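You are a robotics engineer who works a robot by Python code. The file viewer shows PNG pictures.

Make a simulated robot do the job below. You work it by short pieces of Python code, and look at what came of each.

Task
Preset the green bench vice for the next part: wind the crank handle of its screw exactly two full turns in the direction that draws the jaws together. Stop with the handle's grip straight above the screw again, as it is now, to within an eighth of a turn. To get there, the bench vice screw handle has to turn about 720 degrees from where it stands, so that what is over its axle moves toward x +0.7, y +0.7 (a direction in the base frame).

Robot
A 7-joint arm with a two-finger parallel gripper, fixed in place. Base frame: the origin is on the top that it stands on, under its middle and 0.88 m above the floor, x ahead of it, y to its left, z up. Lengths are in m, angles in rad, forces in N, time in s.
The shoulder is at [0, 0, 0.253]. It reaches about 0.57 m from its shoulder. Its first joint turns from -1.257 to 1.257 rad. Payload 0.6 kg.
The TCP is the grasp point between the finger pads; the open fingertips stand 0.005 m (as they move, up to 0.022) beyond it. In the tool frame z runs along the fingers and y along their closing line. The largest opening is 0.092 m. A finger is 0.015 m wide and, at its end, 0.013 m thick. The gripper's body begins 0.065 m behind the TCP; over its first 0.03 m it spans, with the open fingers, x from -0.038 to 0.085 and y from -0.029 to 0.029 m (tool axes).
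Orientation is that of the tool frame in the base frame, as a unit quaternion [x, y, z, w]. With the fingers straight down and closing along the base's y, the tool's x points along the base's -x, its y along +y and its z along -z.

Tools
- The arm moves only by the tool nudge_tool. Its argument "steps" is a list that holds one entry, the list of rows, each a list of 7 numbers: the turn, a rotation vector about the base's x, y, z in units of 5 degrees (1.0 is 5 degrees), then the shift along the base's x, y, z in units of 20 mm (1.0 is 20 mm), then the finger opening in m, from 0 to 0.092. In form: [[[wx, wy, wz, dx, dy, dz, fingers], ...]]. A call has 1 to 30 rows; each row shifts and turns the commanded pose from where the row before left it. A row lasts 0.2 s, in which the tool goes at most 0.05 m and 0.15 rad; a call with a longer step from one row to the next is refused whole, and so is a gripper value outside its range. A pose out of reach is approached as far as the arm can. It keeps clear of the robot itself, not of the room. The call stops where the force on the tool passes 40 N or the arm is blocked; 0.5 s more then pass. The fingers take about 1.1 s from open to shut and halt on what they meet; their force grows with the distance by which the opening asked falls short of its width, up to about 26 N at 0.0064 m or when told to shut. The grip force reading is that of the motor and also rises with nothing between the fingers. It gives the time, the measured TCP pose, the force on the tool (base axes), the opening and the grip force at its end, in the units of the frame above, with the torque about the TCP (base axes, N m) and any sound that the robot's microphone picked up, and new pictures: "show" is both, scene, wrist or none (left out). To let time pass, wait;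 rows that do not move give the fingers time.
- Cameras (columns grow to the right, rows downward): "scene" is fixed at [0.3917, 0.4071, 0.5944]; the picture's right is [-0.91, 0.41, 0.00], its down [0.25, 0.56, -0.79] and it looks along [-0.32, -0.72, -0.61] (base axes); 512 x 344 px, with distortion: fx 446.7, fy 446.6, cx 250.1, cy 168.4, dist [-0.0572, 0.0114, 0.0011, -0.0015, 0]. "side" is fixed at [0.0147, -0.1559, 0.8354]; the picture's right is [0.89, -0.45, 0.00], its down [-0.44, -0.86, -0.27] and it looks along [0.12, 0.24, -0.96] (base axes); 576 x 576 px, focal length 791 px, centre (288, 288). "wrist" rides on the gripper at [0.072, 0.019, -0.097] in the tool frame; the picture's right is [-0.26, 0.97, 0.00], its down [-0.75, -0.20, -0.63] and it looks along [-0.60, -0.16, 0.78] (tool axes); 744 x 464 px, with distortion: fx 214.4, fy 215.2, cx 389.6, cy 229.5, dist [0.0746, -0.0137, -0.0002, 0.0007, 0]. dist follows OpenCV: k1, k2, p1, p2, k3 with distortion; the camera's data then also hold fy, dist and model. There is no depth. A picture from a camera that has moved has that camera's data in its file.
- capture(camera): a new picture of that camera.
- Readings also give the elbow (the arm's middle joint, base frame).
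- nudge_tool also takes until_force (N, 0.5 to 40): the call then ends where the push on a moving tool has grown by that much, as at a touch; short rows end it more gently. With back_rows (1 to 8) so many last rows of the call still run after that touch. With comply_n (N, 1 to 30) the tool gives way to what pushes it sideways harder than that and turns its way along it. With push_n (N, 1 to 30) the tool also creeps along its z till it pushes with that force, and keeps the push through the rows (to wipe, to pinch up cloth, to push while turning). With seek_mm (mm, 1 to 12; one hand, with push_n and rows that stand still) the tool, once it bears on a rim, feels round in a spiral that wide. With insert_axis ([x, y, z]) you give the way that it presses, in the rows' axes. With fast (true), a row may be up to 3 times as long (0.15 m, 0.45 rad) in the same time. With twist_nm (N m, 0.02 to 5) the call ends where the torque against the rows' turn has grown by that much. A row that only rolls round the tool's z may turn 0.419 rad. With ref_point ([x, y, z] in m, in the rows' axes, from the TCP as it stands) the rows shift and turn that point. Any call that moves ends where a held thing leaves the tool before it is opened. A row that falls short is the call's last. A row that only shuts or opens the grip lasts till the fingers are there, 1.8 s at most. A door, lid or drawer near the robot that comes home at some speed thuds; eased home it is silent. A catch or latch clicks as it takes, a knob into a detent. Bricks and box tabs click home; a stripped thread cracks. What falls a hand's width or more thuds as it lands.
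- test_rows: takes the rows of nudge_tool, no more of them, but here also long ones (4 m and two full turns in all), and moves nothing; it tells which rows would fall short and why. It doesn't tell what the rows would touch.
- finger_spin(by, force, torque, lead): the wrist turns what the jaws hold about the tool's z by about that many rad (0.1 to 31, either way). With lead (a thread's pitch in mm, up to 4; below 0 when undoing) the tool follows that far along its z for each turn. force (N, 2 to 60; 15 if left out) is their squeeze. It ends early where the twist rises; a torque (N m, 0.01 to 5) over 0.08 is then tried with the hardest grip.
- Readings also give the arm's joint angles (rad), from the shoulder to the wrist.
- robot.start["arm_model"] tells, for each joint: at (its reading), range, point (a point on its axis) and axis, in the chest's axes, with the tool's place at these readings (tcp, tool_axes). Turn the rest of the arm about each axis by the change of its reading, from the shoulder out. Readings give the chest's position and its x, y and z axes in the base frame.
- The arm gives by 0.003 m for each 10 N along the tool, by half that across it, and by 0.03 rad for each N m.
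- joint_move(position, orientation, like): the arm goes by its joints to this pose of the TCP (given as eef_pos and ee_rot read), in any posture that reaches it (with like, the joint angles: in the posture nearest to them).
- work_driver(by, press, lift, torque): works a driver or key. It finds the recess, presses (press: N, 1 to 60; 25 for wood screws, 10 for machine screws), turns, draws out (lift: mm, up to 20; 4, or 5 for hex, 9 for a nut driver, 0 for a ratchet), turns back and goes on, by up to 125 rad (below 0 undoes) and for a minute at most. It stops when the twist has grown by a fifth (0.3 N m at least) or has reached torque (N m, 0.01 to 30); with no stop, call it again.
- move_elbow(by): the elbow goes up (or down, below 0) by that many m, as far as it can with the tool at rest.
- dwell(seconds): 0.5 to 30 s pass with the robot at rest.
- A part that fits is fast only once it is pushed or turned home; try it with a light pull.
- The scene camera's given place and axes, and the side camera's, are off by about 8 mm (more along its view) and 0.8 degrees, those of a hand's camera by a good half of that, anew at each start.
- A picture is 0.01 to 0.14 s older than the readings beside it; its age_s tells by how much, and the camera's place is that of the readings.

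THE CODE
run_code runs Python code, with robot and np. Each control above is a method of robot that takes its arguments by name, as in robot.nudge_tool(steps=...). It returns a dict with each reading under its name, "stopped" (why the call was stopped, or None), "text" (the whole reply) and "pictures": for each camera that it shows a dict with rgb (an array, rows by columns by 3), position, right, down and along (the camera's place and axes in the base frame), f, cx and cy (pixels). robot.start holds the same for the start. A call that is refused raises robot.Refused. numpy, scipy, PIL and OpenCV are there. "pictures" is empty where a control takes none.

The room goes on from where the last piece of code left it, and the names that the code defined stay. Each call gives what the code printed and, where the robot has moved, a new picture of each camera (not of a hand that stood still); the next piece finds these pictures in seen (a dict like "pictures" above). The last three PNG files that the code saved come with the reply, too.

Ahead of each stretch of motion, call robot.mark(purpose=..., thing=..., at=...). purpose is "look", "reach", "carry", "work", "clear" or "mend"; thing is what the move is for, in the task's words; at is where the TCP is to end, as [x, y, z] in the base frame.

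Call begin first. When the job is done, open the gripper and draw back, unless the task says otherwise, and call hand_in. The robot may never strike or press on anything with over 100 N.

Request:
begin()

```text
The code runs in /workdir/runs/start0.
time_s: 0.0
eef_pos: [0.1988, -0.0462, 0.3053]
ee_rot: [0.0, 1.0, 0.0, 0.0]
force: [0.2, 0.6, -0.5]
wrist_torque: [-0.02, -0.01, -0.01]
width: 0.0922
grip_force: 0.1
joint angles: [0.22, -0.026, -0.014, 1.475, 0.0, 1.693, -0.234]
elbow: [0.016, -0.0039, 0.4436]
chest position: [-0.0007, 0.0001, 0.2531]
chest axes: [[1.0, 0.0002, 0.0], [-0.0002, 1.0, 0.0], [0.0, 0.0, 1.0]]
at 0 s; pictures: scene, wrist, side
```

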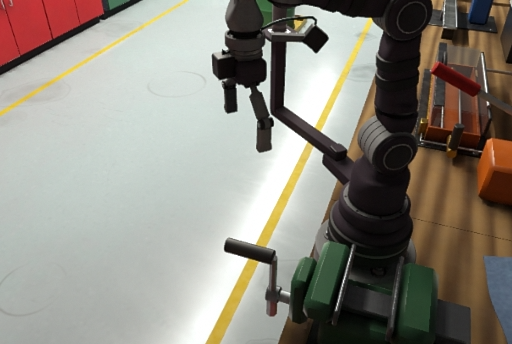

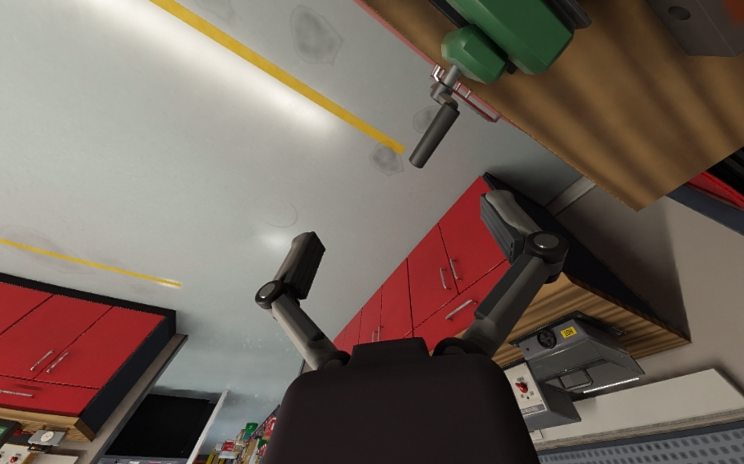

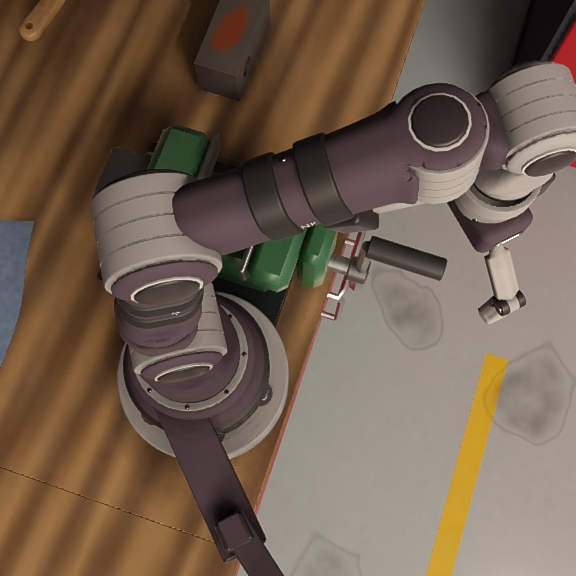

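```python
import numpy as np, cv2, json
from PIL import Image
s=robot.start
for k,v in s.items():
    if k!='pictures': print(k, v)
for c,p in s['pictures'].items():
    print(c,{k:v for k,v in p.items() if k!='rgb'})
def crop(p,box,sc,name):
    im=Image.fromarray(p['rgb']).crop(box); im=im.resize((im.width*sc,im.height*sc),Image.BICUBIC); im.save(name)
P=s['pictures']
crop(P['scene'],(200,210,360,344),6,'a.png')
crop(P['side'],(280,190,470,340),6,'b.png')
crop(P['wrist'],(380,0,580,190),5,'c.png')
```

```text
stopped None
text time_s: 0.0
eef_pos: [0.1988, -0.0462, 0.3053]
ee_rot: [0.0, 1.0, 0.0, 0.0]
force: [0.2, 0.6, -0.5]
wrist_torque: [-0.02, -0.01, -0.01]
width: 0.0922
grip_force: 0.1
joint angles: [0.22, -0.026, -0.014, 1.475, 0.0, 1.693, -0.234]
elbow: [0.016, -0.0039, 0.4436]
chest position: [-0.0007, 0.0001, 0.2531]
chest axes: [[1.0, 0.0002, 0.0], [-0.0002, 1.0, 0.0], [0.0, 0.0, 1.0]]
time_s 0.0
eef_pos [0.1988, -0.0462, 0.3053]
ee_rot [0.0, 1.0, 0.0, 0.0]
force [0.2, 0.6, -0.5]
wrist_torque [-0.02, -0.01, -0.01]
width 0.0922
grip_force 0.1
joint angles [0.22, -0.026, -0.014, 1.475, 0.0, 1.693, -0.234]
elbow [0.016, -0.0039, 0.4436]
chest position [-0.0007, 0.0001, 0.2531]
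chest axes [[1.0, 0.0002, 0.0], [-0.0002, 1.0, 0.0], [0.0, 0.0, 1.0]]
arm_model {'at': [0.21974, -0.02653, -0.01344, 1.47533, -0.00017, 1.69279, -0.23318], 'range': [[-1.20428, 1.20428], [-1.46608, 2.05949], [-2.56563, 2.56563], [0.03491, 2.56563], [-1.46608, 1.46608], [-2.00713, 2.00713], [-3.00197, 3.00197]], 'point': [[0.0, 0.0, -0.103], [0.0, 0.0, 0.0], [-0.0015, 0.0003, 0.057], [0.0171, -0.0041, 0.1906], [0.1524, -0.0363, 0.2304], [0.1979, -0.0471, 0.2361], [0.1979, -0.047, 0.1781]], 'axis': [[0.0, 0.0, -1.0], [0.2179, 0.976, 0.0], [-0.0259, 0.0058, 0.9996], [0.231, 0.973, 0.0004], [0.1186, -0.0278, -0.9926], [0.2309, 0.973, 0.0003], [0.0002, 0.0003, -1.0]], 'slides': [False, False, False, False, False, False, False], 'tcp': [0.1979, -0.047, 0.0521], 'tool_axes': [[-1.0, -0.0003, -0.0002], [-0.0003, 1.0, 0.0003], [0.0002, 0.0003, -1.0]]}
scene {'position': array([0.3917, 0.4071, 0.5944]), 'right': array([-0.9116,  0.411 ,  0.    ]), 'down': array([ 0.2522,  0.5593, -0.7897]), 'along': array([-0.3246, -0.7199, -0.6135]), 'f': 446.7, 'cx': 250.1, 'cy': 168.4, 'fy': 446.6, 'dist': array([-0.0572,  0.0114,  0.0011, -0.0015,  0.    ]), 'model': 'radial', 'age_s': 0.087}
wrist {'position': array([ 0.1242, -0.028 ,  0.402 ]), 'right': array([2.623e-01, 9.650e-01, 8.000e-04]), 'down': array([ 0.7538, -0.2055,  0.6241]), 'along': array([ 0.6024, -0.1631, -0.7814]), 'f': 214.4, 'cx': 389.6, 'cy': 229.5, 'fy': 215.2, 'dist': array([ 0.0746, -0.0137, -0.0002,  0.0007,  0.    ]), 'model': 'radial', 'age_s': 0.029}
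side {'position': array([ 0.0147, -0.1559,  0.8354]), 'right': array([ 0.8917, -0.4527,  0.    ]), 'down': array([-0.4364, -0.8596, -0.266 ]), 'along': array([ 0.1204,  0.2372, -0.964 ]), 'f': 791.3, 'cx': 288.0, 'cy': 288.0, 'age_s': 0.093}
at 0 s; pictures: a.png, b.png, c.png
```

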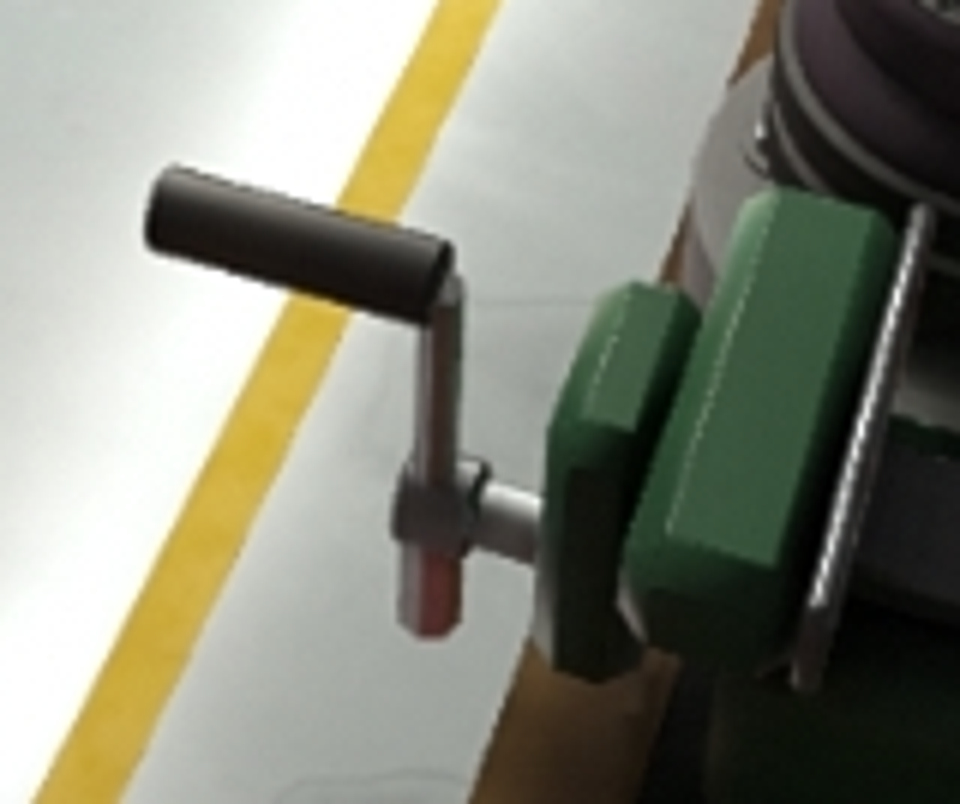

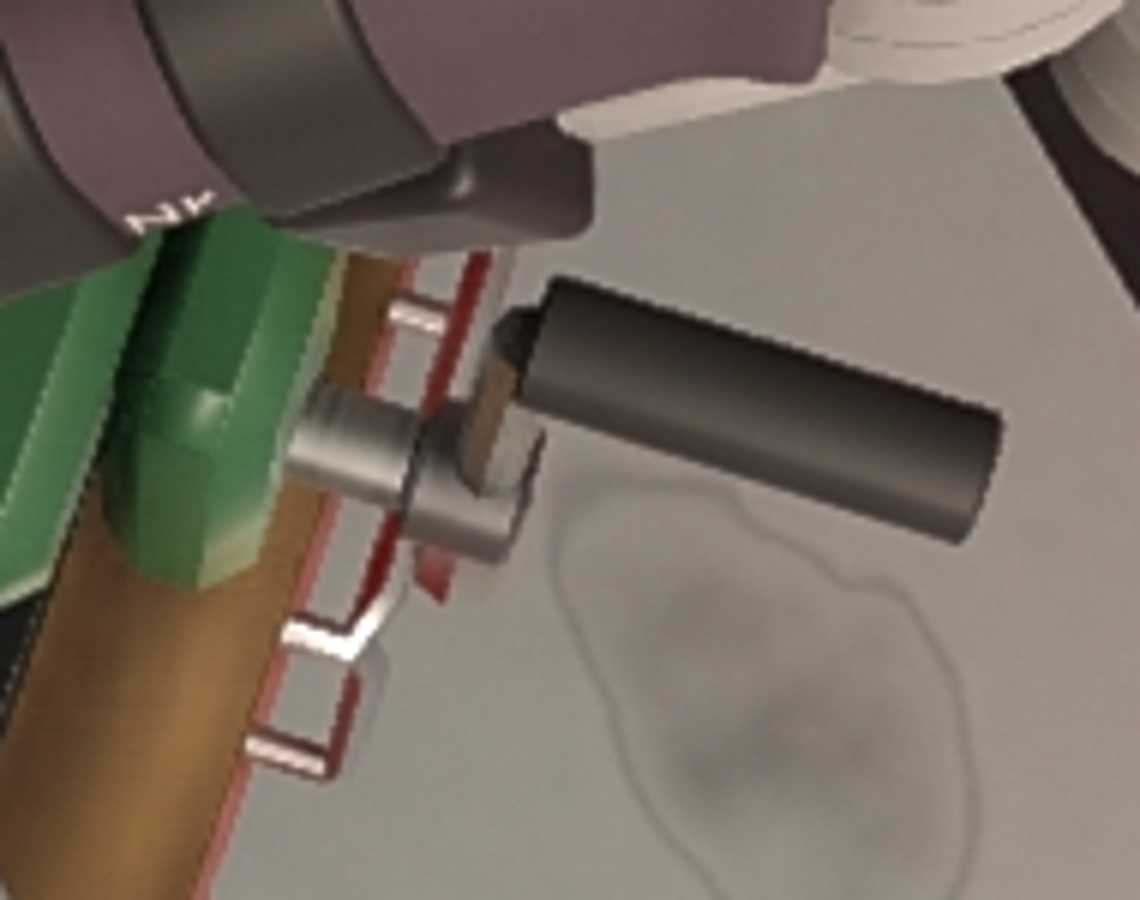

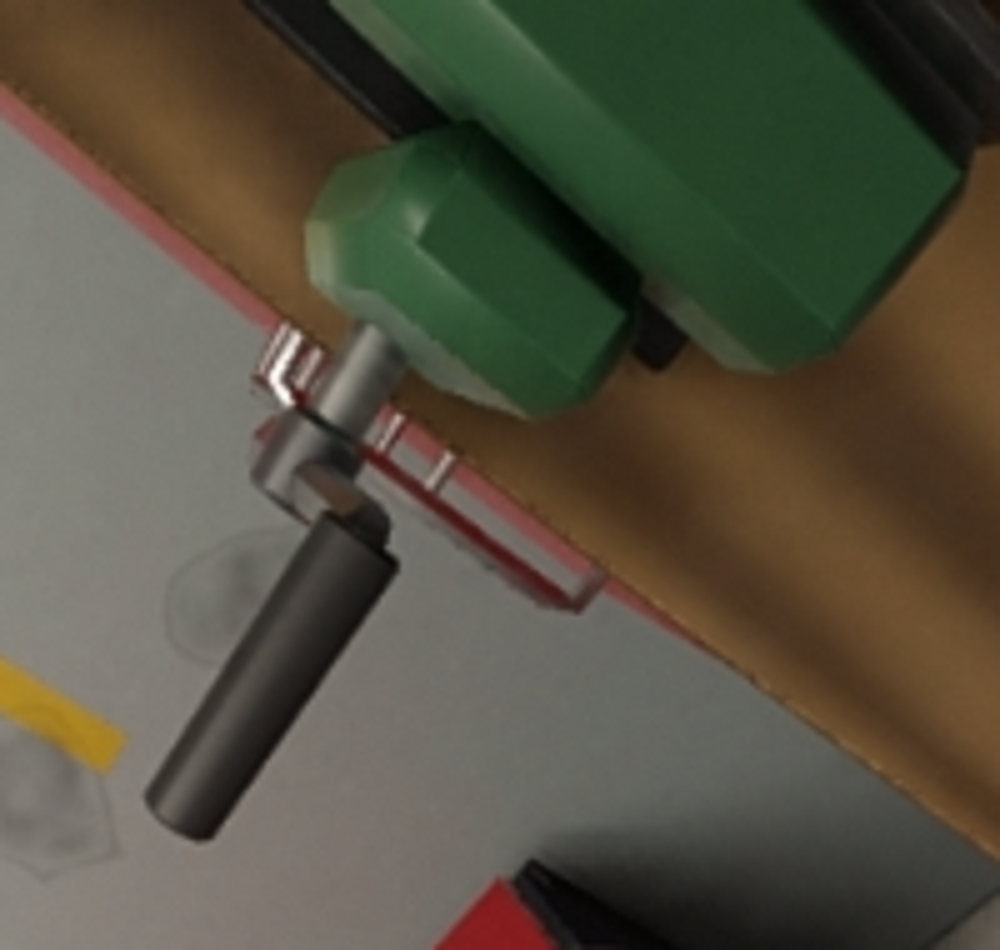

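```python
def ray(p,uv):
    fx=p['f']; fy=p.get('fy',fx)
    K=np.array([[fx,0,p['cx']],[0,fy,p['cy']],[0,0,1.]])
    d=np.array(p.get('dist',np.zeros(5)),float)
    xy=cv2.undistortPointsIter(np.array([[uv]],float),K,d,None,None,(3,100,1e-9))[0,0]
    v=xy[0]*np.array(p['right'])+xy[1]*np.array(p['down'])+np.array(p['along'])
    return np.array(p['position']),v/np.linalg.norm(v)
def proj(p,X):
    fx=p['f']; fy=p.get('fy',fx)
    K=np.array([[fx,0,p['cx']],[0,fy,p['cy']],[0,0,1.]])
    d=np.array(p.get('dist',np.zeros(5)),float)
    X=np.atleast_2d(X)-np.array(p['position'])
    C=np.stack([X@p['right'],X@p['down'],X@p['along']],1)
    return cv2.projectPoints(C.reshape(-1,1,3),np.zeros(3),np.zeros(3),K,d)[0].reshape(-1,2)
def tri(obs):
    A=np.zeros((3,3));b=np.zeros(3)
    R=[ray(p,uv) for p,uv in obs]
    for o,v in R:
        M=np.eye(3)-np.outer(v,v);A+=M;b+=M@o
    X=np.linalg.solve(A,b)
    return X,[round(float(np.linalg.norm(np.cross(X-o,v))),4) for o,v in R]
sc=lambda u,v:(200+u/6-.5,210+v/6-.5)
sd=lambda u,v:(280+u/6-.5,190+v/6-.5)
wr=lambda u,v:(380+u/5-.5,v/5-.5)
pts={'outer':(sc(160,210),sd(980,477),wr(182,815)),
'inner':(sc(440,281),sd(540,342),wr(362,543)),
'hub':(sc(437,507),sd(475,480),wr(305,465)),
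'shaft':(sc(545,530),sd(305,430),wr(382,345))}
for k,(a,b,c) in pts.items():
    print(k)
    print('  all',*tri([(P['scene'],a),(P['side'],b),(P['wrist'],c)]))
    print('  sc-sd',*tri([(P['scene'],a),(P['side'],b)]))
    print('  sc-wr',*tri([(P['scene'],a),(P['wrist'],c)]))
    print('  sd-wr',*tri([(P['side'],b),(P['wrist'],c)]))
```

```text
outer
  all [ 0.24450272 -0.02261866  0.10308759] [0.0074, 0.0053, 0.0027]
  sc-sd [ 0.24320731 -0.02316164  0.10124685] [0.0062, 0.0062]
  sc-wr [ 0.24255921 -0.01977988  0.10507462] [0.0047, 0.0047]
  sd-wr [ 0.25533138 -0.02250014  0.08253045] [0.0006, 0.0006]
inner
  all [0.19201425 0.02949386 0.10526139] [0.0057, 0.0055, 0.0019]
  sc-sd [0.19112002 0.02845859 0.10380804] [0.0055, 0.0055]
  sc-wr [0.19049707 0.0321325  0.10687177] [0.0031, 0.0031]
  sd-wr [0.21758439 0.04940933 0.00913788] [0.0016, 0.0016]
hub
  all [0.18954299 0.03214851 0.01903597] [0.0044, 0.0054, 0.0011]
  sc-sd [0.18983365 0.03163132 0.01874742] [0.0049, 0.0049]
  sc-wr [0.18743518 0.03387689 0.01929063] [0.0017, 0.0017]
  sd-wr [0.19210323 0.03168674 0.0153661 ] [0.0032, 0.0032]
shaft
  all [0.16757309 0.05349307 0.02295188] [0.0025, 0.0043, 0.0021]
  sc-sd [0.16777392 0.05224917 0.02172544] [0.0033, 0.0033]
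  sc-wr [0.16638302 0.05545379 0.02419834] [0.0004, 0.0004]
  sd-wr [0.16634014 0.04926715 0.0378982 ] [0.0031, 0.0031]
at 0 s; pictures: none, as the robot has not moved
```

```python
from scipy.spatial.transform import Rotation as Rot, Slerp
from scipy.optimize import least_squares
Z=np.array([0,0,1.])
def frame(psi,lean):
    a=np.array([np.cos(psi),np.sin(psi),0]); t=np.cross(Z,a)
    z=-np.cos(lean)*Z-np.sin(lean)*a
    x=np.cos(lean)*a-np.sin(lean)*Z
    y=np.cross(z,x)
    return a,t,Rot.from_matrix(np.stack([x,y,z],1))
def rows_from(p0,R0,poses,w):
    rows=[];p,R=np.array(p0),R0
    for i,(pp,RR) in enumerate(poses):
        rv=(RR*R.inv()).as_rotvec()
        rows.append([*(np.degrees(rv)/5),*((pp-p)/0.02),w[i] if np.ndim(w) else w]); p,R=pp,RR
    return [[float(x) for x in r] for r in rows]
p0=np.array(s['eef_pos']);R0=Rot.from_quat(s['ee_rot'])
H=np.array([0.19,0.032,0.019]);Rr=0.085
for lean in (0,10,15,20,25):
    a,t,Rg=frame(np.radians(-45),np.radians(lean))
    C=H+0.047*a
    poses=[]
    sl=Slerp([0,1],Rot.concatenate([R0,Rg]))
    pre=C+Rr*Z+0.07*Z
    for u in (0.25,0.5,0.75,1): poses.append((p0+(pre-p0)*u,sl(u)))
    for th in np.radians(np.arange(0,361,15)): poses.append((C+Rr*(np.sin(th)*t+np.cos(th)*Z),Rg))
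    r=robot.test_rows(steps=[rows_from(p0,R0,poses,0.06)])
    print(lean,r['text'])
# bench edge / vice details
crop(P['scene'],(260,150,512,344),4,'a.png')
crop(P['side'],(80,100,400,480),3,'b.png')
crop(P['scene'],(190,0,350,170),6,'c.png')
```

```text
0 every row is in reach
10 every row is in reach
15 every row is in reach
20 every row is in reach
25 every row is in reach
at 0 s; pictures: scene, wrist, side, a.png, b.png, c.png
```

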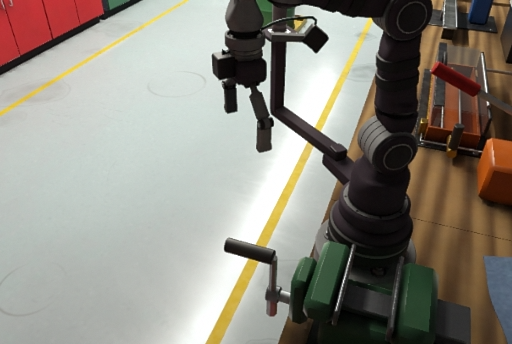

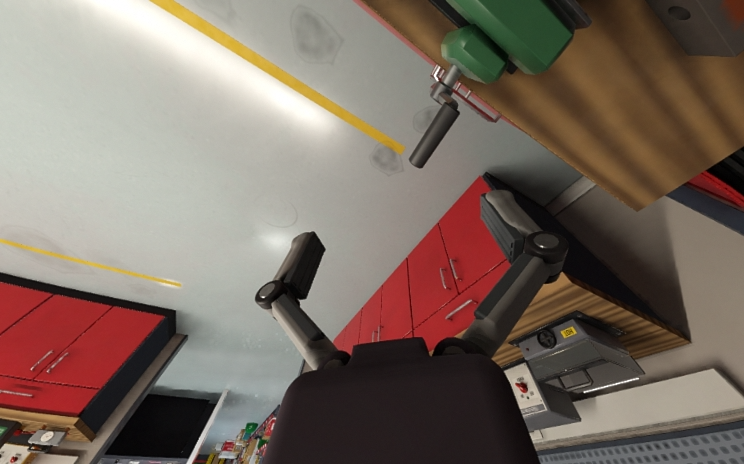

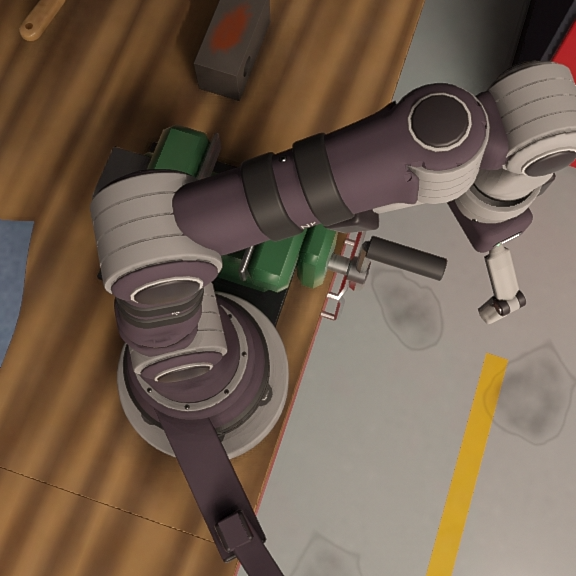

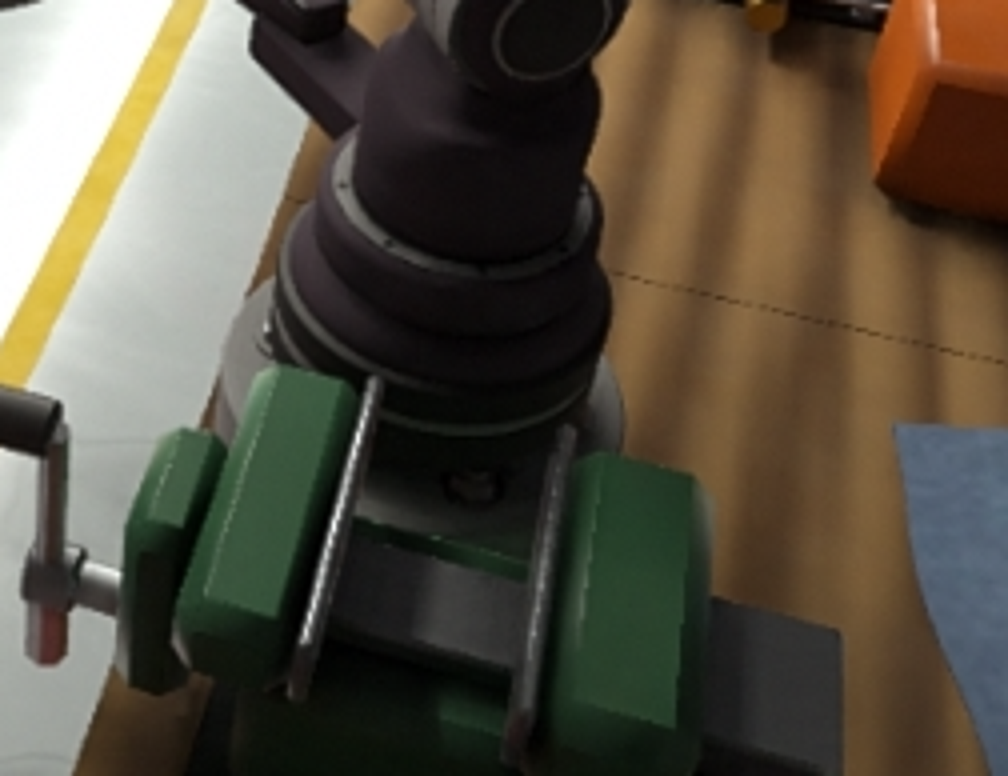

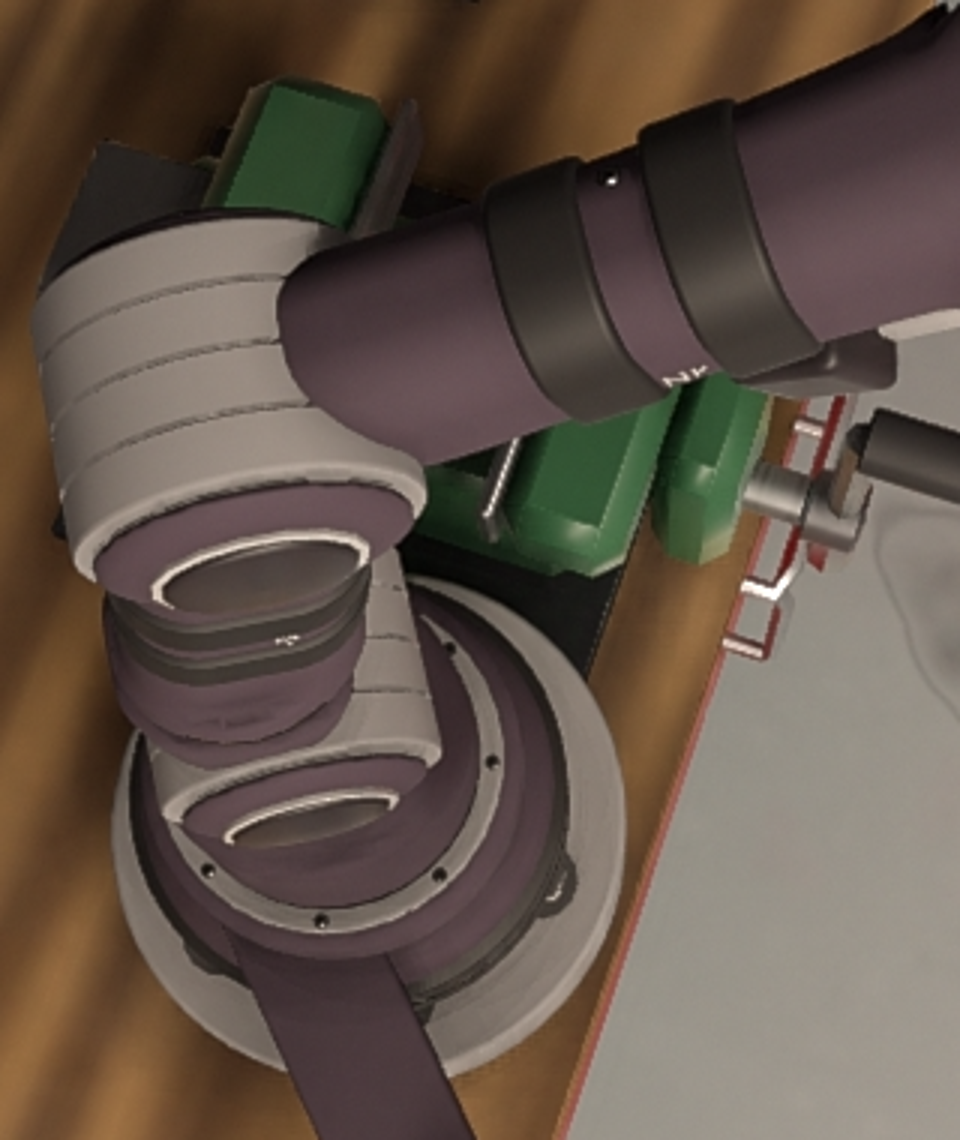

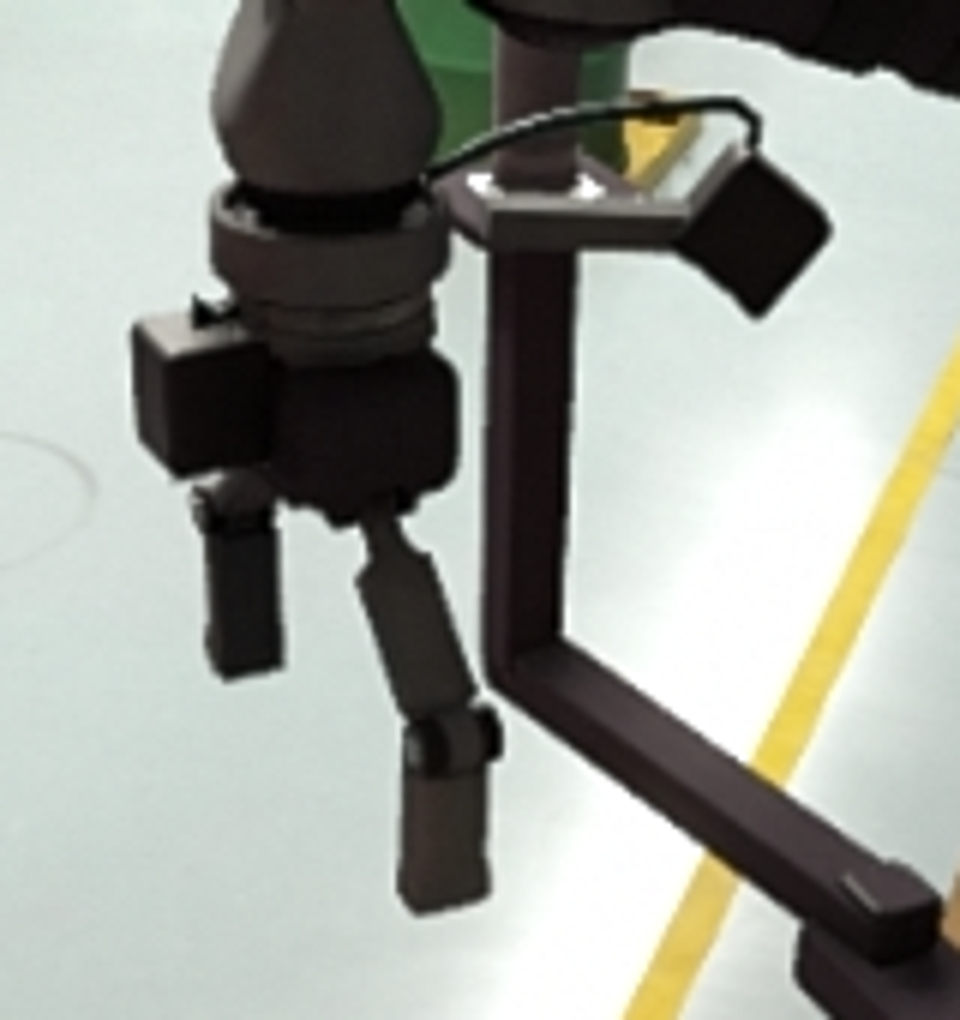

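```python
def hit(p,uv,z):
    o,v=ray(p,uv); return o+v*(z-o[2])/v[2]
def ang(p,u1,u2):
    d=hit(p,u2,0)-hit(p,u1,0); return np.degrees(np.arctan2(d[1],d[0]))
print('bench edge side',ang(P['side'],(237,574),(420,2)),'grip side',ang(P['side'],sd(540,342),sd(980,477)),'grip scene',ang(P['scene'],sc(440,281),sc(160,210)),'grip wrist',ang(P['wrist'],wr(362,543),wr(182,815)))
a,t,Rg=frame(np.radians(-45),np.radians(20))
G=H+0.047*a+Rr*Z
zt=Rg.as_matrix()[:,2]
pre=G-0.06*zt
N=22
sl=Slerp([0,1],Rot.concatenate([R0,Rg]))
# trapezoid speed profile
v=np.minimum(1,np.minimum(np.arange(1,N+1),np.arange(N,0,-1))/4.); u=np.cumsum(v)/v.sum(); u[-1]=1
ctrl=pre-0.07*zt
poses=[((1-x)**2*p0+2*x*(1-x)*ctrl+x*x*pre,sl(x)) for x in u]
rows=rows_from(p0,R0,poses,0.092+(0.06-0.092)*u)
print(pre,np.abs(np.array(rows)[:,:3]).max(), robot.test_rows(steps=[rows])['text'])
robot.mark(purpose='reach',thing='grip of the vice crank handle',at=[float(x) for x in G])
r=robot.nudge_tool(steps=[rows]); print(r['text'])
cmd_p,cmd_R=pre.copy(),Rg
```

```text
bench edge side 45.23524762515191 grip side -44.96420226913974 grip scene -42.83318923362565 grip wrist -45.189018837428996
[ 0.2377447  -0.0157447   0.16038156] 1.4033038974916567 every row is in reach
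time_s: 5.2
eef_pos: [0.2362, -0.0164, 0.159]
ee_rot: [0.91, -0.376, -0.16, -0.064]
force: [-0.2, 0.6, -0.6]
wrist_torque: [-0.04, -0.05, 0.01]
width: 0.0597
grip_force: 0.0
joint angles: [0.597, 0.579, 0.625, 1.571, 0.375, 1.328, -2.723]
elbow: [0.1074, -0.0585, 0.4014]
joints allow a turn about the tool's z of: [6.283, -1.396]
chest position: [-0.0007, 0.0001, 0.2531]
chest axes: [[1.0, 0.0, 0.0], [0.0, 1.0, 0.0], [0.0, 0.0, 1.0]]
at 5 s; pictures: scene, wrist, side
```

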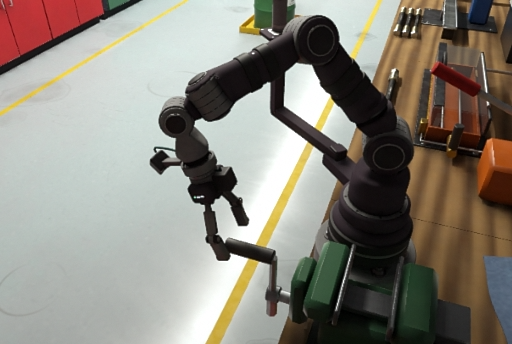

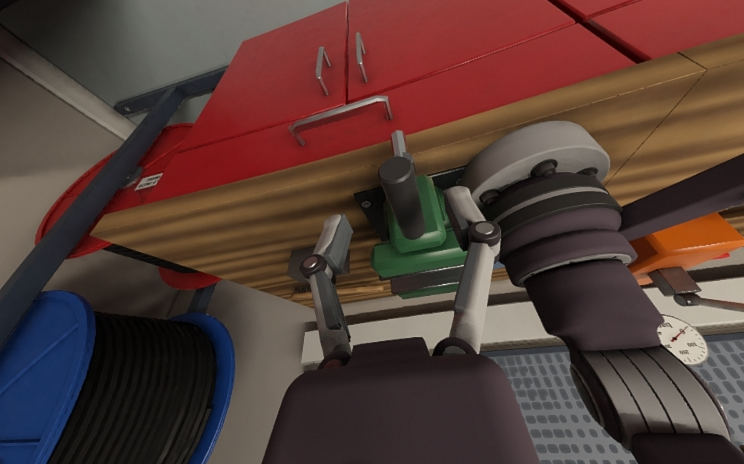

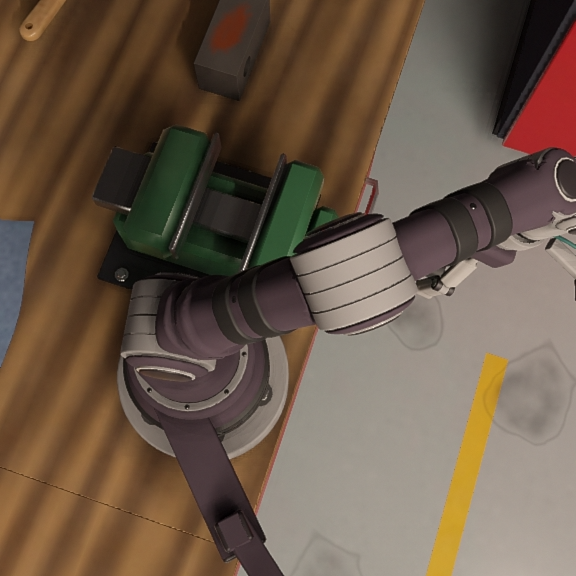

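```python
P1={k:v for k,v in seen.items()}; r1=r
print({k:v for k,v in P1['wrist'].items() if k!='rgb'})
def cropg(p,box,sc,name,g=0.7):
    im=(255*(p['rgb']/255.)**g).astype(np.uint8)
    im=Image.fromarray(im).crop(box); im=im.resize((im.width*sc,im.height*sc),Image.BICUBIC); im.save(name)
cropg(P1['wrist'],(320,110,500,310),6,'a.png')
cropg(P1['scene'],(180,170,330,330),7,'b.png')
cropg(P1['side'],(90,110,350,300),4,'c.png')
```

```text
{'position': array([ 0.2931, -0.1014,  0.2262]), 'right': array([-0.8546, -0.5109,  0.0929]), 'down': array([-0.2048,  0.496 ,  0.8438]), 'along': array([-0.4771,  0.7021, -0.5285]), 'f': 214.4, 'cx': 389.6, 'cy': 229.5, 'fy': 215.2, 'dist': array([ 0.0746, -0.0137, -0.0002,  0.0007,  0.    ]), 'model': 'radial', 'age_s': 0.034}
at 5 s; pictures: a.png, b.png, c.png
```

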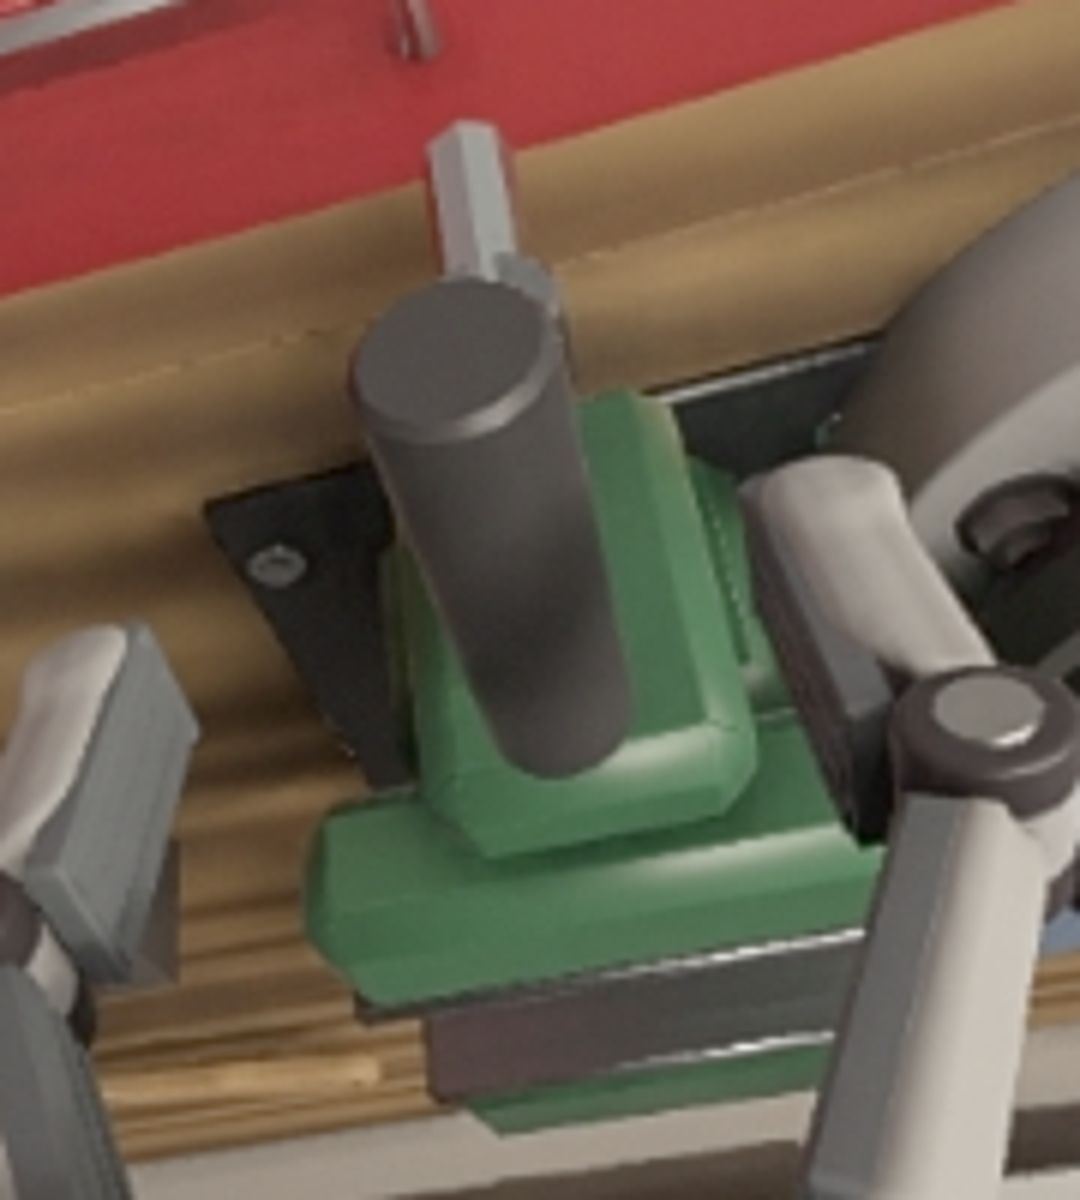

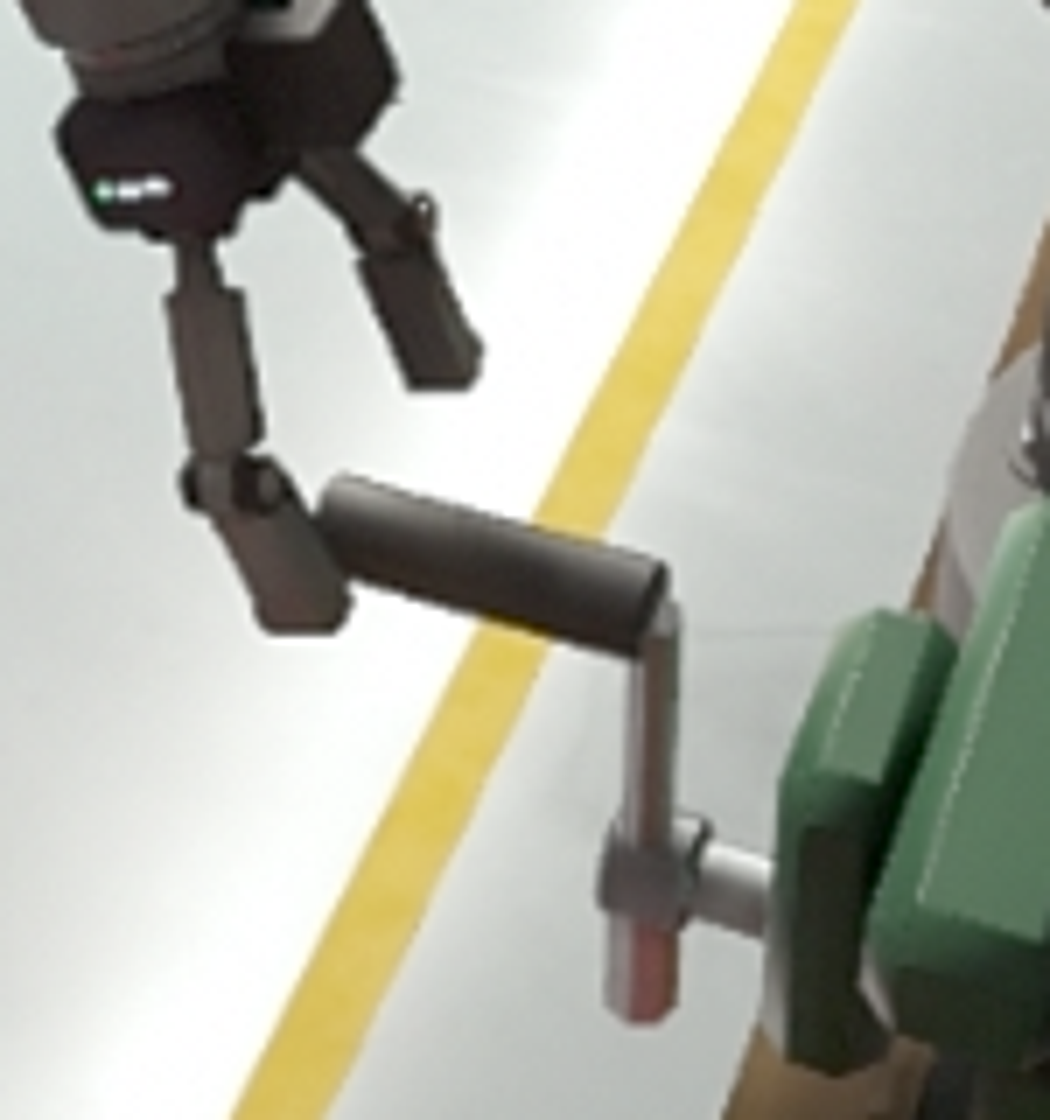

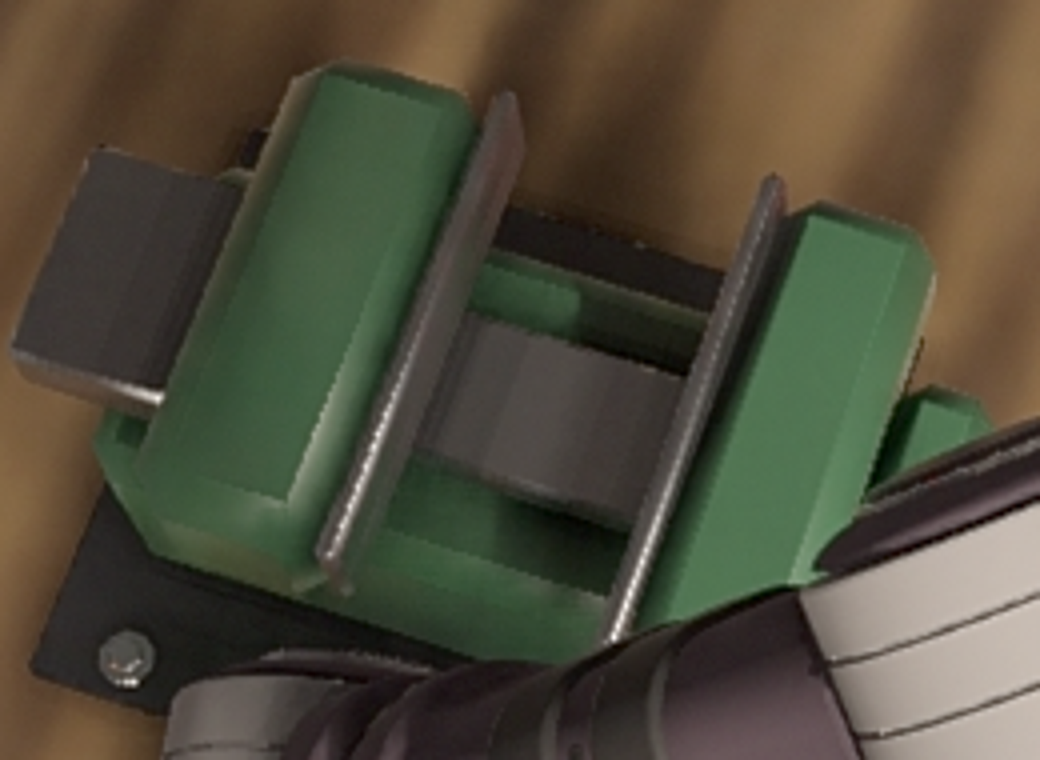

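```python
w1=lambda u,v:(320+u/6-.5,110+v/6-.5)
s1=lambda u,v:(90+u/4-.5,110+v/4-.5)
c1=lambda u,v:(180+u/7-.5,170+v/7-.5)
c0=lambda u,v:(190+u/6-.5,v/6-.5)
def pose_of(r): return np.array(r['eef_pos']),Rot.from_quat(r['ee_rot'])
def camR(p): return Rot.from_matrix(np.stack([p['right'],p['down'],p['along']],1))
def adj(p,e):
    q=dict(p);R=camR(p);M=(R*Rot.from_rotvec(e[3:])).as_matrix()
    q['position']=np.array(p['position'])+R.apply(e[:3]);q['right'],q['down'],q['along']=M.T
    return q
# tool pose of a wrist picture, from the camera's pose
Rtc=R0.inv()*camR(P['wrist']); ptc=R0.inv().apply(P['wrist']['position']-p0)
def tool_of(p):
    R=camR(p)*Rtc.inv(); return np.array(p['position'])-R.apply(ptc),R
print(tool_of(P1['wrist'])[0],tool_of(P1['wrist'])[1].as_quat())
cropg(P['wrist'],(240,180,580,320),3,'a.png')
cropg(P1['wrist'],(280,170,520,300),5,'b.png')
```

```text
[ 0.23261694 -0.01588257  0.16080995] [-0.91037146  0.37557366  0.16103317  0.06508869]
at 5 s; pictures: a.png, b.png
```

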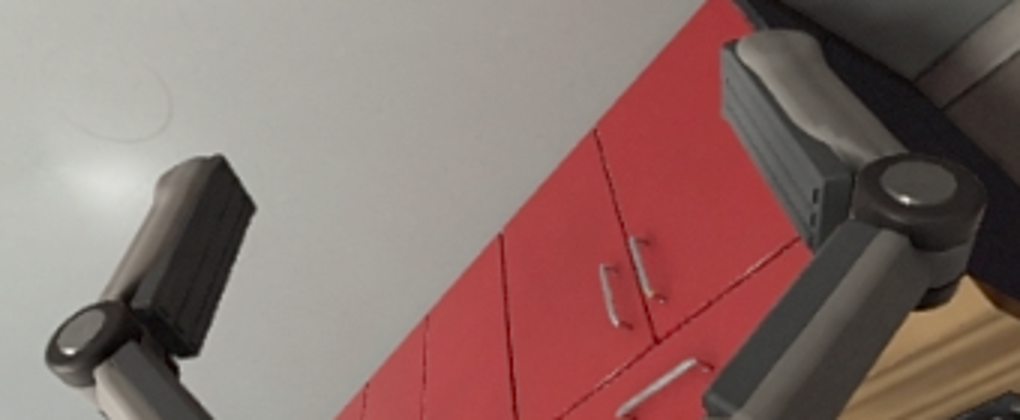

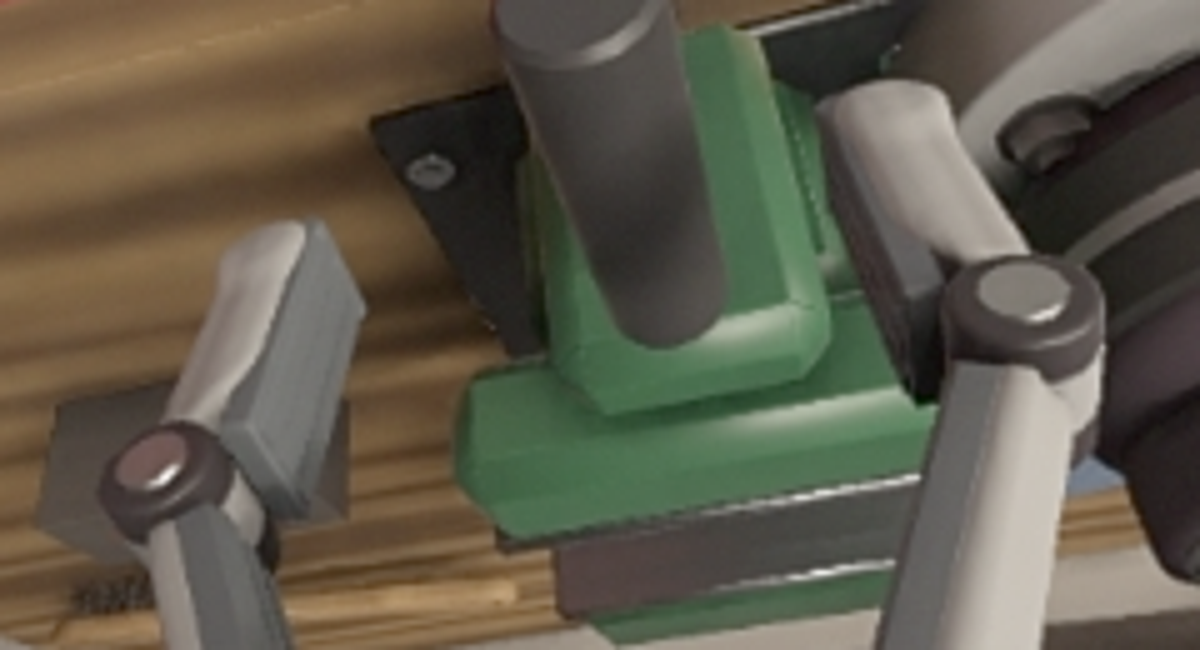

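```python
ptc=np.array([0.072,0.019,-0.097])
wa=lambda u,v:(240+u/3-.5,180+v/3-.5)
wb=lambda u,v:(280+u/5-.5,170+v/5-.5)
cams={'sc':P['scene'],'sd':P['side'],'w0':P['wrist'],'w1':P1['wrist']}
free={ # vice corner points
 'noseA':[('sc',sc(577,420)),('w0',wr(578,375)),('w1',w1(468,825))],
 'noseB':[('sc',sc(635,285)),('w0',wr(420,245)),('sd',sd(228,393)),('w1',w1(715,785))],
 'noseC':[('sc',sc(632,432)),('w0',wr(625,315)),('w1',w1(488,857))],
 'jawA':[('sc',sc(667,537)),('w0',wr(833,340)),('sd',s1(910,240)),('w1',w1(352,968))],
 'jawB':[('sc',sc(772,568)),('w0',wr(958,178)),('sd',s1(808,212)),('w1',w1(383,1005))],
 'jawC':[('sc',sc(780,190)),('sd',s1(790,582))],
 'rearA':[('sc',(260+675/4-.5,150+728/4-.5)),('sd',s1(327,72)),('w1',w1(502,1133))],
}
fk=list(free)
def unpack(x):
    d={}
    d['H']=x[0:3];d['psi'],d['R'],d['g0'],d['g1'],d['th0'],d['tail'],d['sh']=x[3:10]
    d['esc']=x[10:16];d['esd']=x[16:22];d['ew']=x[22:28];d['n0']=x[28:31];d['n1']=x[31:34]
    d['pin']=x[34:38];d['tip1']=x[38];d['F']=x[39:].reshape(-1,3)
    return d
def getcams(d):
    C={'sc':adj(cams['sc'],d['esc']),'sd':adj(cams['sd'],d['esd'])}
    for k,n in (('w0','n0'),('w1','n1')):
        C[k]=adj(cams[k],d['ew']);C[k]['position']=C[k]['position']+d[n]
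    return C
def res(x,verbose=False):
    d=unpack(x);C=getcams(d);out=[]
    a=np.array([np.cos(d['psi']),np.sin(d['psi']),0]);t=np.cross(Z,a);e=np.cos(d['th0'])*Z+np.sin(d['th0'])*t
    def ob(name,c,X,uv,sg=0.6):
        rr=(proj(C[c],X)[0]-uv); out.extend(rr/sg)
        if verbose: print(name,c,rr.round(2))
    Go=d['H']+d['R']*e+d['g1']*a;Gi=d['H']+d['R']*e+d['g0']*a
    for c,k in (('sc',0),('sd',1),('w0',2)):
        ob('outer',c,Go,pts['outer'][k]);ob('inner',c,Gi,pts['inner'][k]);ob('hub',c,d['H'],pts['hub'][k]);ob('shaft',c,d['H']-d['sh']*a,pts['shaft'][k],1.0)
    ob('outer','w1',Go,w1(452,355));ob('inner','w1',Gi,w1(562,713),1.0)
    ob('tail','sc',d['H']-d['tail']*e,sc(430,618));ob('tail','w1',d['H']-d['tail']*e,w1(467,143),0.8)
    for i,k in enumerate(fk):
        for c,uv in free[k]: ob(k,c,d['F'][i],uv,0.7)
    # fingers
    T={}
    for c,n in (('w0','n0'),('w1','n1')):
        pp,RR=tool_of(cams[c]);T[c]=(pp+d[n],RR)
    f=lambda c,v:T[c][0]+T[c][1].apply(v)
    px,py,pz0,pz1=d['pin']
    ob('pin','w0',f('w0',[px,-0.0461-py,pz0]),wa(80,330));ob('pin','w0',f('w0',[px,0.0461+py,pz0]),wa(917,182))
    ob('pin','w1',f('w1',[px,-0.02985-py,pz1]),wb(150,460));ob('pin','w1',f('w1',[px,0.02985+py,pz1]),wb(1022,290))
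    ob('tip','w0',f('w0',[0.0075,-0.0461,0.005]),wa(222,156),1.5);ob('tip','w0',f('w0',[-0.0075,-0.0461,0.005]),wa(256,207),1.5)
    ob('tip','w0',f('w0',[0.0075,0.0461,0.005]),wa(724,45),1.5);ob('tip','w0',f('w0',[-0.0075,0.0461,0.005]),wa(722,108),1.5)
    tp=0.005+pz1-pz0
    ob('tip','w1',f('w1',[0.0075,-0.02985,tp]),wb(322,220),1.5);ob('tip','w1',f('w1',[-0.0075,-0.02985,tp]),wb(366,308),1.5)
    ob('tip','w1',f('w1',[0.0075,0.02985,tp]),wb(817,107),1.5)
    ob('tip','sc',f('w0',[0,0.058,0.005]),c0(452,905),1.2);ob('tip','sc',f('w0',[0,-0.0461,0.005]),c0(253,672),1.2)
    ob('tip','sc',f('w1',[0,-0.042,tp]),c1(297,632),1.2);ob('tip','sc',f('w1',[0,0.02985,tp]),c1(440,390),1.2)
    sg=np.array([.005,.005,.008]+[np.radians(.6)]*3)
    out.extend(d['esc']/sg);out.extend(d['esd']/sg);out.extend(d['ew']/(0.55*sg));out.extend(d['n0']/.001);out.extend(d['n1']/.001);out.append(d['tip1']);out.append(d['th0']/0.05)
    return np.array(out)
x0=np.concatenate([H,[np.radians(-45),0.085,0.004,0.078,0,0.035,0.03],np.zeros(24),[0.01,0.01,-0.03,-0.02],[0],*[tri([(cams[c],uv) for c,uv in free[k]])[0] for k in fk]])
sol=least_squares(res,x0,loss='soft_l1',x_scale=0.01)
d=unpack(sol.x);res(sol.x,True)
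sdv=unpack(np.sqrt(np.diag(np.linalg.inv(sol.jac.T@sol.jac))))
for k in d: print(k,np.round(d[k],4),'+-',np.round(sdv[k],4) if k!='F' else '')
print(np.degrees(d['psi']))
```

```text
outer sc [ 0.12 -0.53]
inner sc [-0.68  0.3 ]
hub sc [ 0.07 -0.68]
shaft sc [1.06 1.12]
outer sd [-0.1  -0.16]
inner sd [-0.08 -0.42]
hub sd [-0.05  0.54]
shaft sd [0.23 0.09]
outer w0 [-0.25  0.22]
inner w0 [-0.29 -0.44]
hub w0 [0.01 1.14]
shaft w0 [-0.48  0.15]
outer w1 [-0.08  0.09]
inner w1 [-0.02 -0.69]
tail sc [0.26 1.23]
tail w1 [0.2  1.01]
noseA sc [1.21 0.28]
noseA w0 [0.1  1.04]
noseA w1 [ 0.63 -0.04]
noseB sc [-0.05 -0.3 ]
noseB w0 [ 0.11 -0.31]
noseB sd [ 0.35 -0.51]
noseB w1 [ 0.21 -0.5 ]
noseC sc [ 0.23 -0.19]
noseC w0 [0.04 0.07]
noseC w1 [-0.11 -0.13]
jawA sc [-0.77 -0.32]
jawA w0 [ 0.01 -0.84]
jawA sd [-0.    0.11]
jawA w1 [-1.47 -0.01]
jawB sc [ 0.43 -0.16]
jawB w0 [ 0.2  -0.23]
jawB sd [0.87 0.36]
jawB w1 [-0.52 -0.13]
jawC sc [-2.56 -0.05]
jawC sd [-0.55 -0.07]
rearA sc [-0.3   0.18]
rearA sd [-0.22  0.16]
rearA w1 [-0.1   0.36]
pin w0 [ 0.18 -0.1 ]
pin w0 [ 0.42 -0.2 ]
pin w1 [-0.02  0.07]
pin w1 [-0.36  0.22]
tip w0 [ 0.62 -0.54]
tip w0 [0.77 0.62]
tip w0 [-1.33  0.01]
tip w0 [-0.52  2.47]
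tip w1 [ 0.12 -0.4 ]
tip w1 [0.26 0.38]
tip w1 [-0.68 -0.41]
tip sc [0.63 0.26]
tip sc [ 0.26 -1.08]
tip sc [-0.06  1.09]
tip sc [-0.84  0.1 ]
H [0.1852 0.0244 0.0408] +- [0.0012 0.0011 0.0029]
psi -0.7783 +- 0.0086
R 0.0818 +- 0.0022
g0 0.0029 +- 0.0007
g1 0.0731 +- 0.0008
th0 -0.001 +- 0.0074
tail 0.0525 +- 0.0035
sh 0.0301 +- 0.0009
esc [-0.0015 -0.0123  0.0021  0.0104 -0.0021  0.0013] +- [0.0034 0.0059 0.005  0.0097 0.0056 0.0049]
esd [-0.0014 -0.0037  0.0185 -0.0058 -0.0004 -0.009 ] +- [0.004  0.005  0.0052 0.0066 0.0054 0.0056]
ew [-0.002  -0.0031  0.0042 -0.0026 -0.0025 -0.0053] +- [0.0006 0.0006 0.001  0.0041 0.0043 0.0025]
n0 [-0.0003 -0.0003  0.0002] +- [0.0009 0.0009 0.0009]
n1 [ 0.0003  0.0003 -0.0003] +- [0.0009 0.0009 0.001 ]
pin [ 0.0089  0.0097 -0.0337 -0.0216] +- [0.0011 0.0007 0.0011 0.0014]
tip1 0.0 +- 1.0
F [[0.1724 0.0683 0.1162]
 [0.1419 0.0377 0.117 ]
 [0.1641 0.076  0.1174]
 [0.1772 0.1097 0.1281]
 [0.1596 0.1264 0.1276]
 [0.1121 0.0433 0.1414]
 [0.0719 0.2107 0.1273]] +- 
-44.59093164532674
at 5 s; pictures: none, as the robot has not moved
```

```python
free.pop('jawC');fk=list(free)
x0=np.concatenate([sol.x[:39],*[tri([(cams[c],uv) for c,uv in free[k]])[0] for k in fk]])
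sol=least_squares(res,x0,loss='soft_l1',x_scale=0.01);d=unpack(sol.x);C=getcams(d)
print({k:np.round(d[k],4) for k in ('H','psi','R','g0','g1','th0','tail','esc','esd','ew')})
def circ(c,a,r,n=48):
    t=np.cross(Z,a);ph=np.linspace(0,2*np.pi,n)
    return c+r*(np.outer(np.cos(ph),t)+np.outer(np.sin(ph),Z))
def overlay(p,curves,box,scl,g=0.7):
    im=(255*(p['rgb']/255.)**g).astype(np.uint8)
    im=Image.fromarray(im).crop(box); im=np.array(im.resize((im.width*scl,im.height*scl),Image.BICUBIC))
    for cv in curves:
        uv=(proj(p,cv)+.5-np.array(box[:2]))*scl-.5
        cv2.polylines(im,[np.round(uv*16).astype(np.int32)],False,(255,255,0),1,cv2.LINE_AA,4)
    return im
def model(d,th=0,ax=0):
    a=np.array([np.cos(d['psi']),np.sin(d['psi']),0]);t=np.cross(Z,a);e=np.cos(th)*Z+np.sin(th)*t;H=d['H']+ax*a
    return [circ(H+d['R']*e+d['g0']*a,a,0.0105),circ(H+d['R']*e+d['g1']*a,a,0.0105),circ(H+0.009*a,a,0.012),circ(H-0.009*a,a,0.012),circ(H-0.03*a,a,0.0085),np.array([H+d['R']*e,H-d['tail']*e])]
M=model(d)
Image.fromarray(np.hstack([overlay(C['sc'],M,(215,228,305,328),8),overlay(C['w1'],M,(365,125,435,245),8)[:800]])).save('a.png')
Image.fromarray(overlay(C['sd'],M,(315,225,455,305),8)).save('b.png')
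Image.fromarray(overlay(C['w0'],M,(395,55,485,175),8)).save('c.png')
```

```text
{'H': array([0.1852, 0.0244, 0.0407]), 'psi': np.float64(-0.7783), 'R': np.float64(0.0819), 'g0': np.float64(0.003), 'g1': np.float64(0.0732), 'th0': np.float64(-0.001), 'tail': np.float64(0.0526), 'esc': array([-0.0018, -0.0121,  0.0013,  0.0109, -0.0013,  0.0022]), 'esd': array([-0.0001, -0.0031,  0.0187, -0.0051, -0.002 , -0.0098]), 'ew': array([-0.002 , -0.003 ,  0.0043, -0.0022, -0.0026, -0.0053])}
at 5 s; pictures: a.png, b.png, c.png
```

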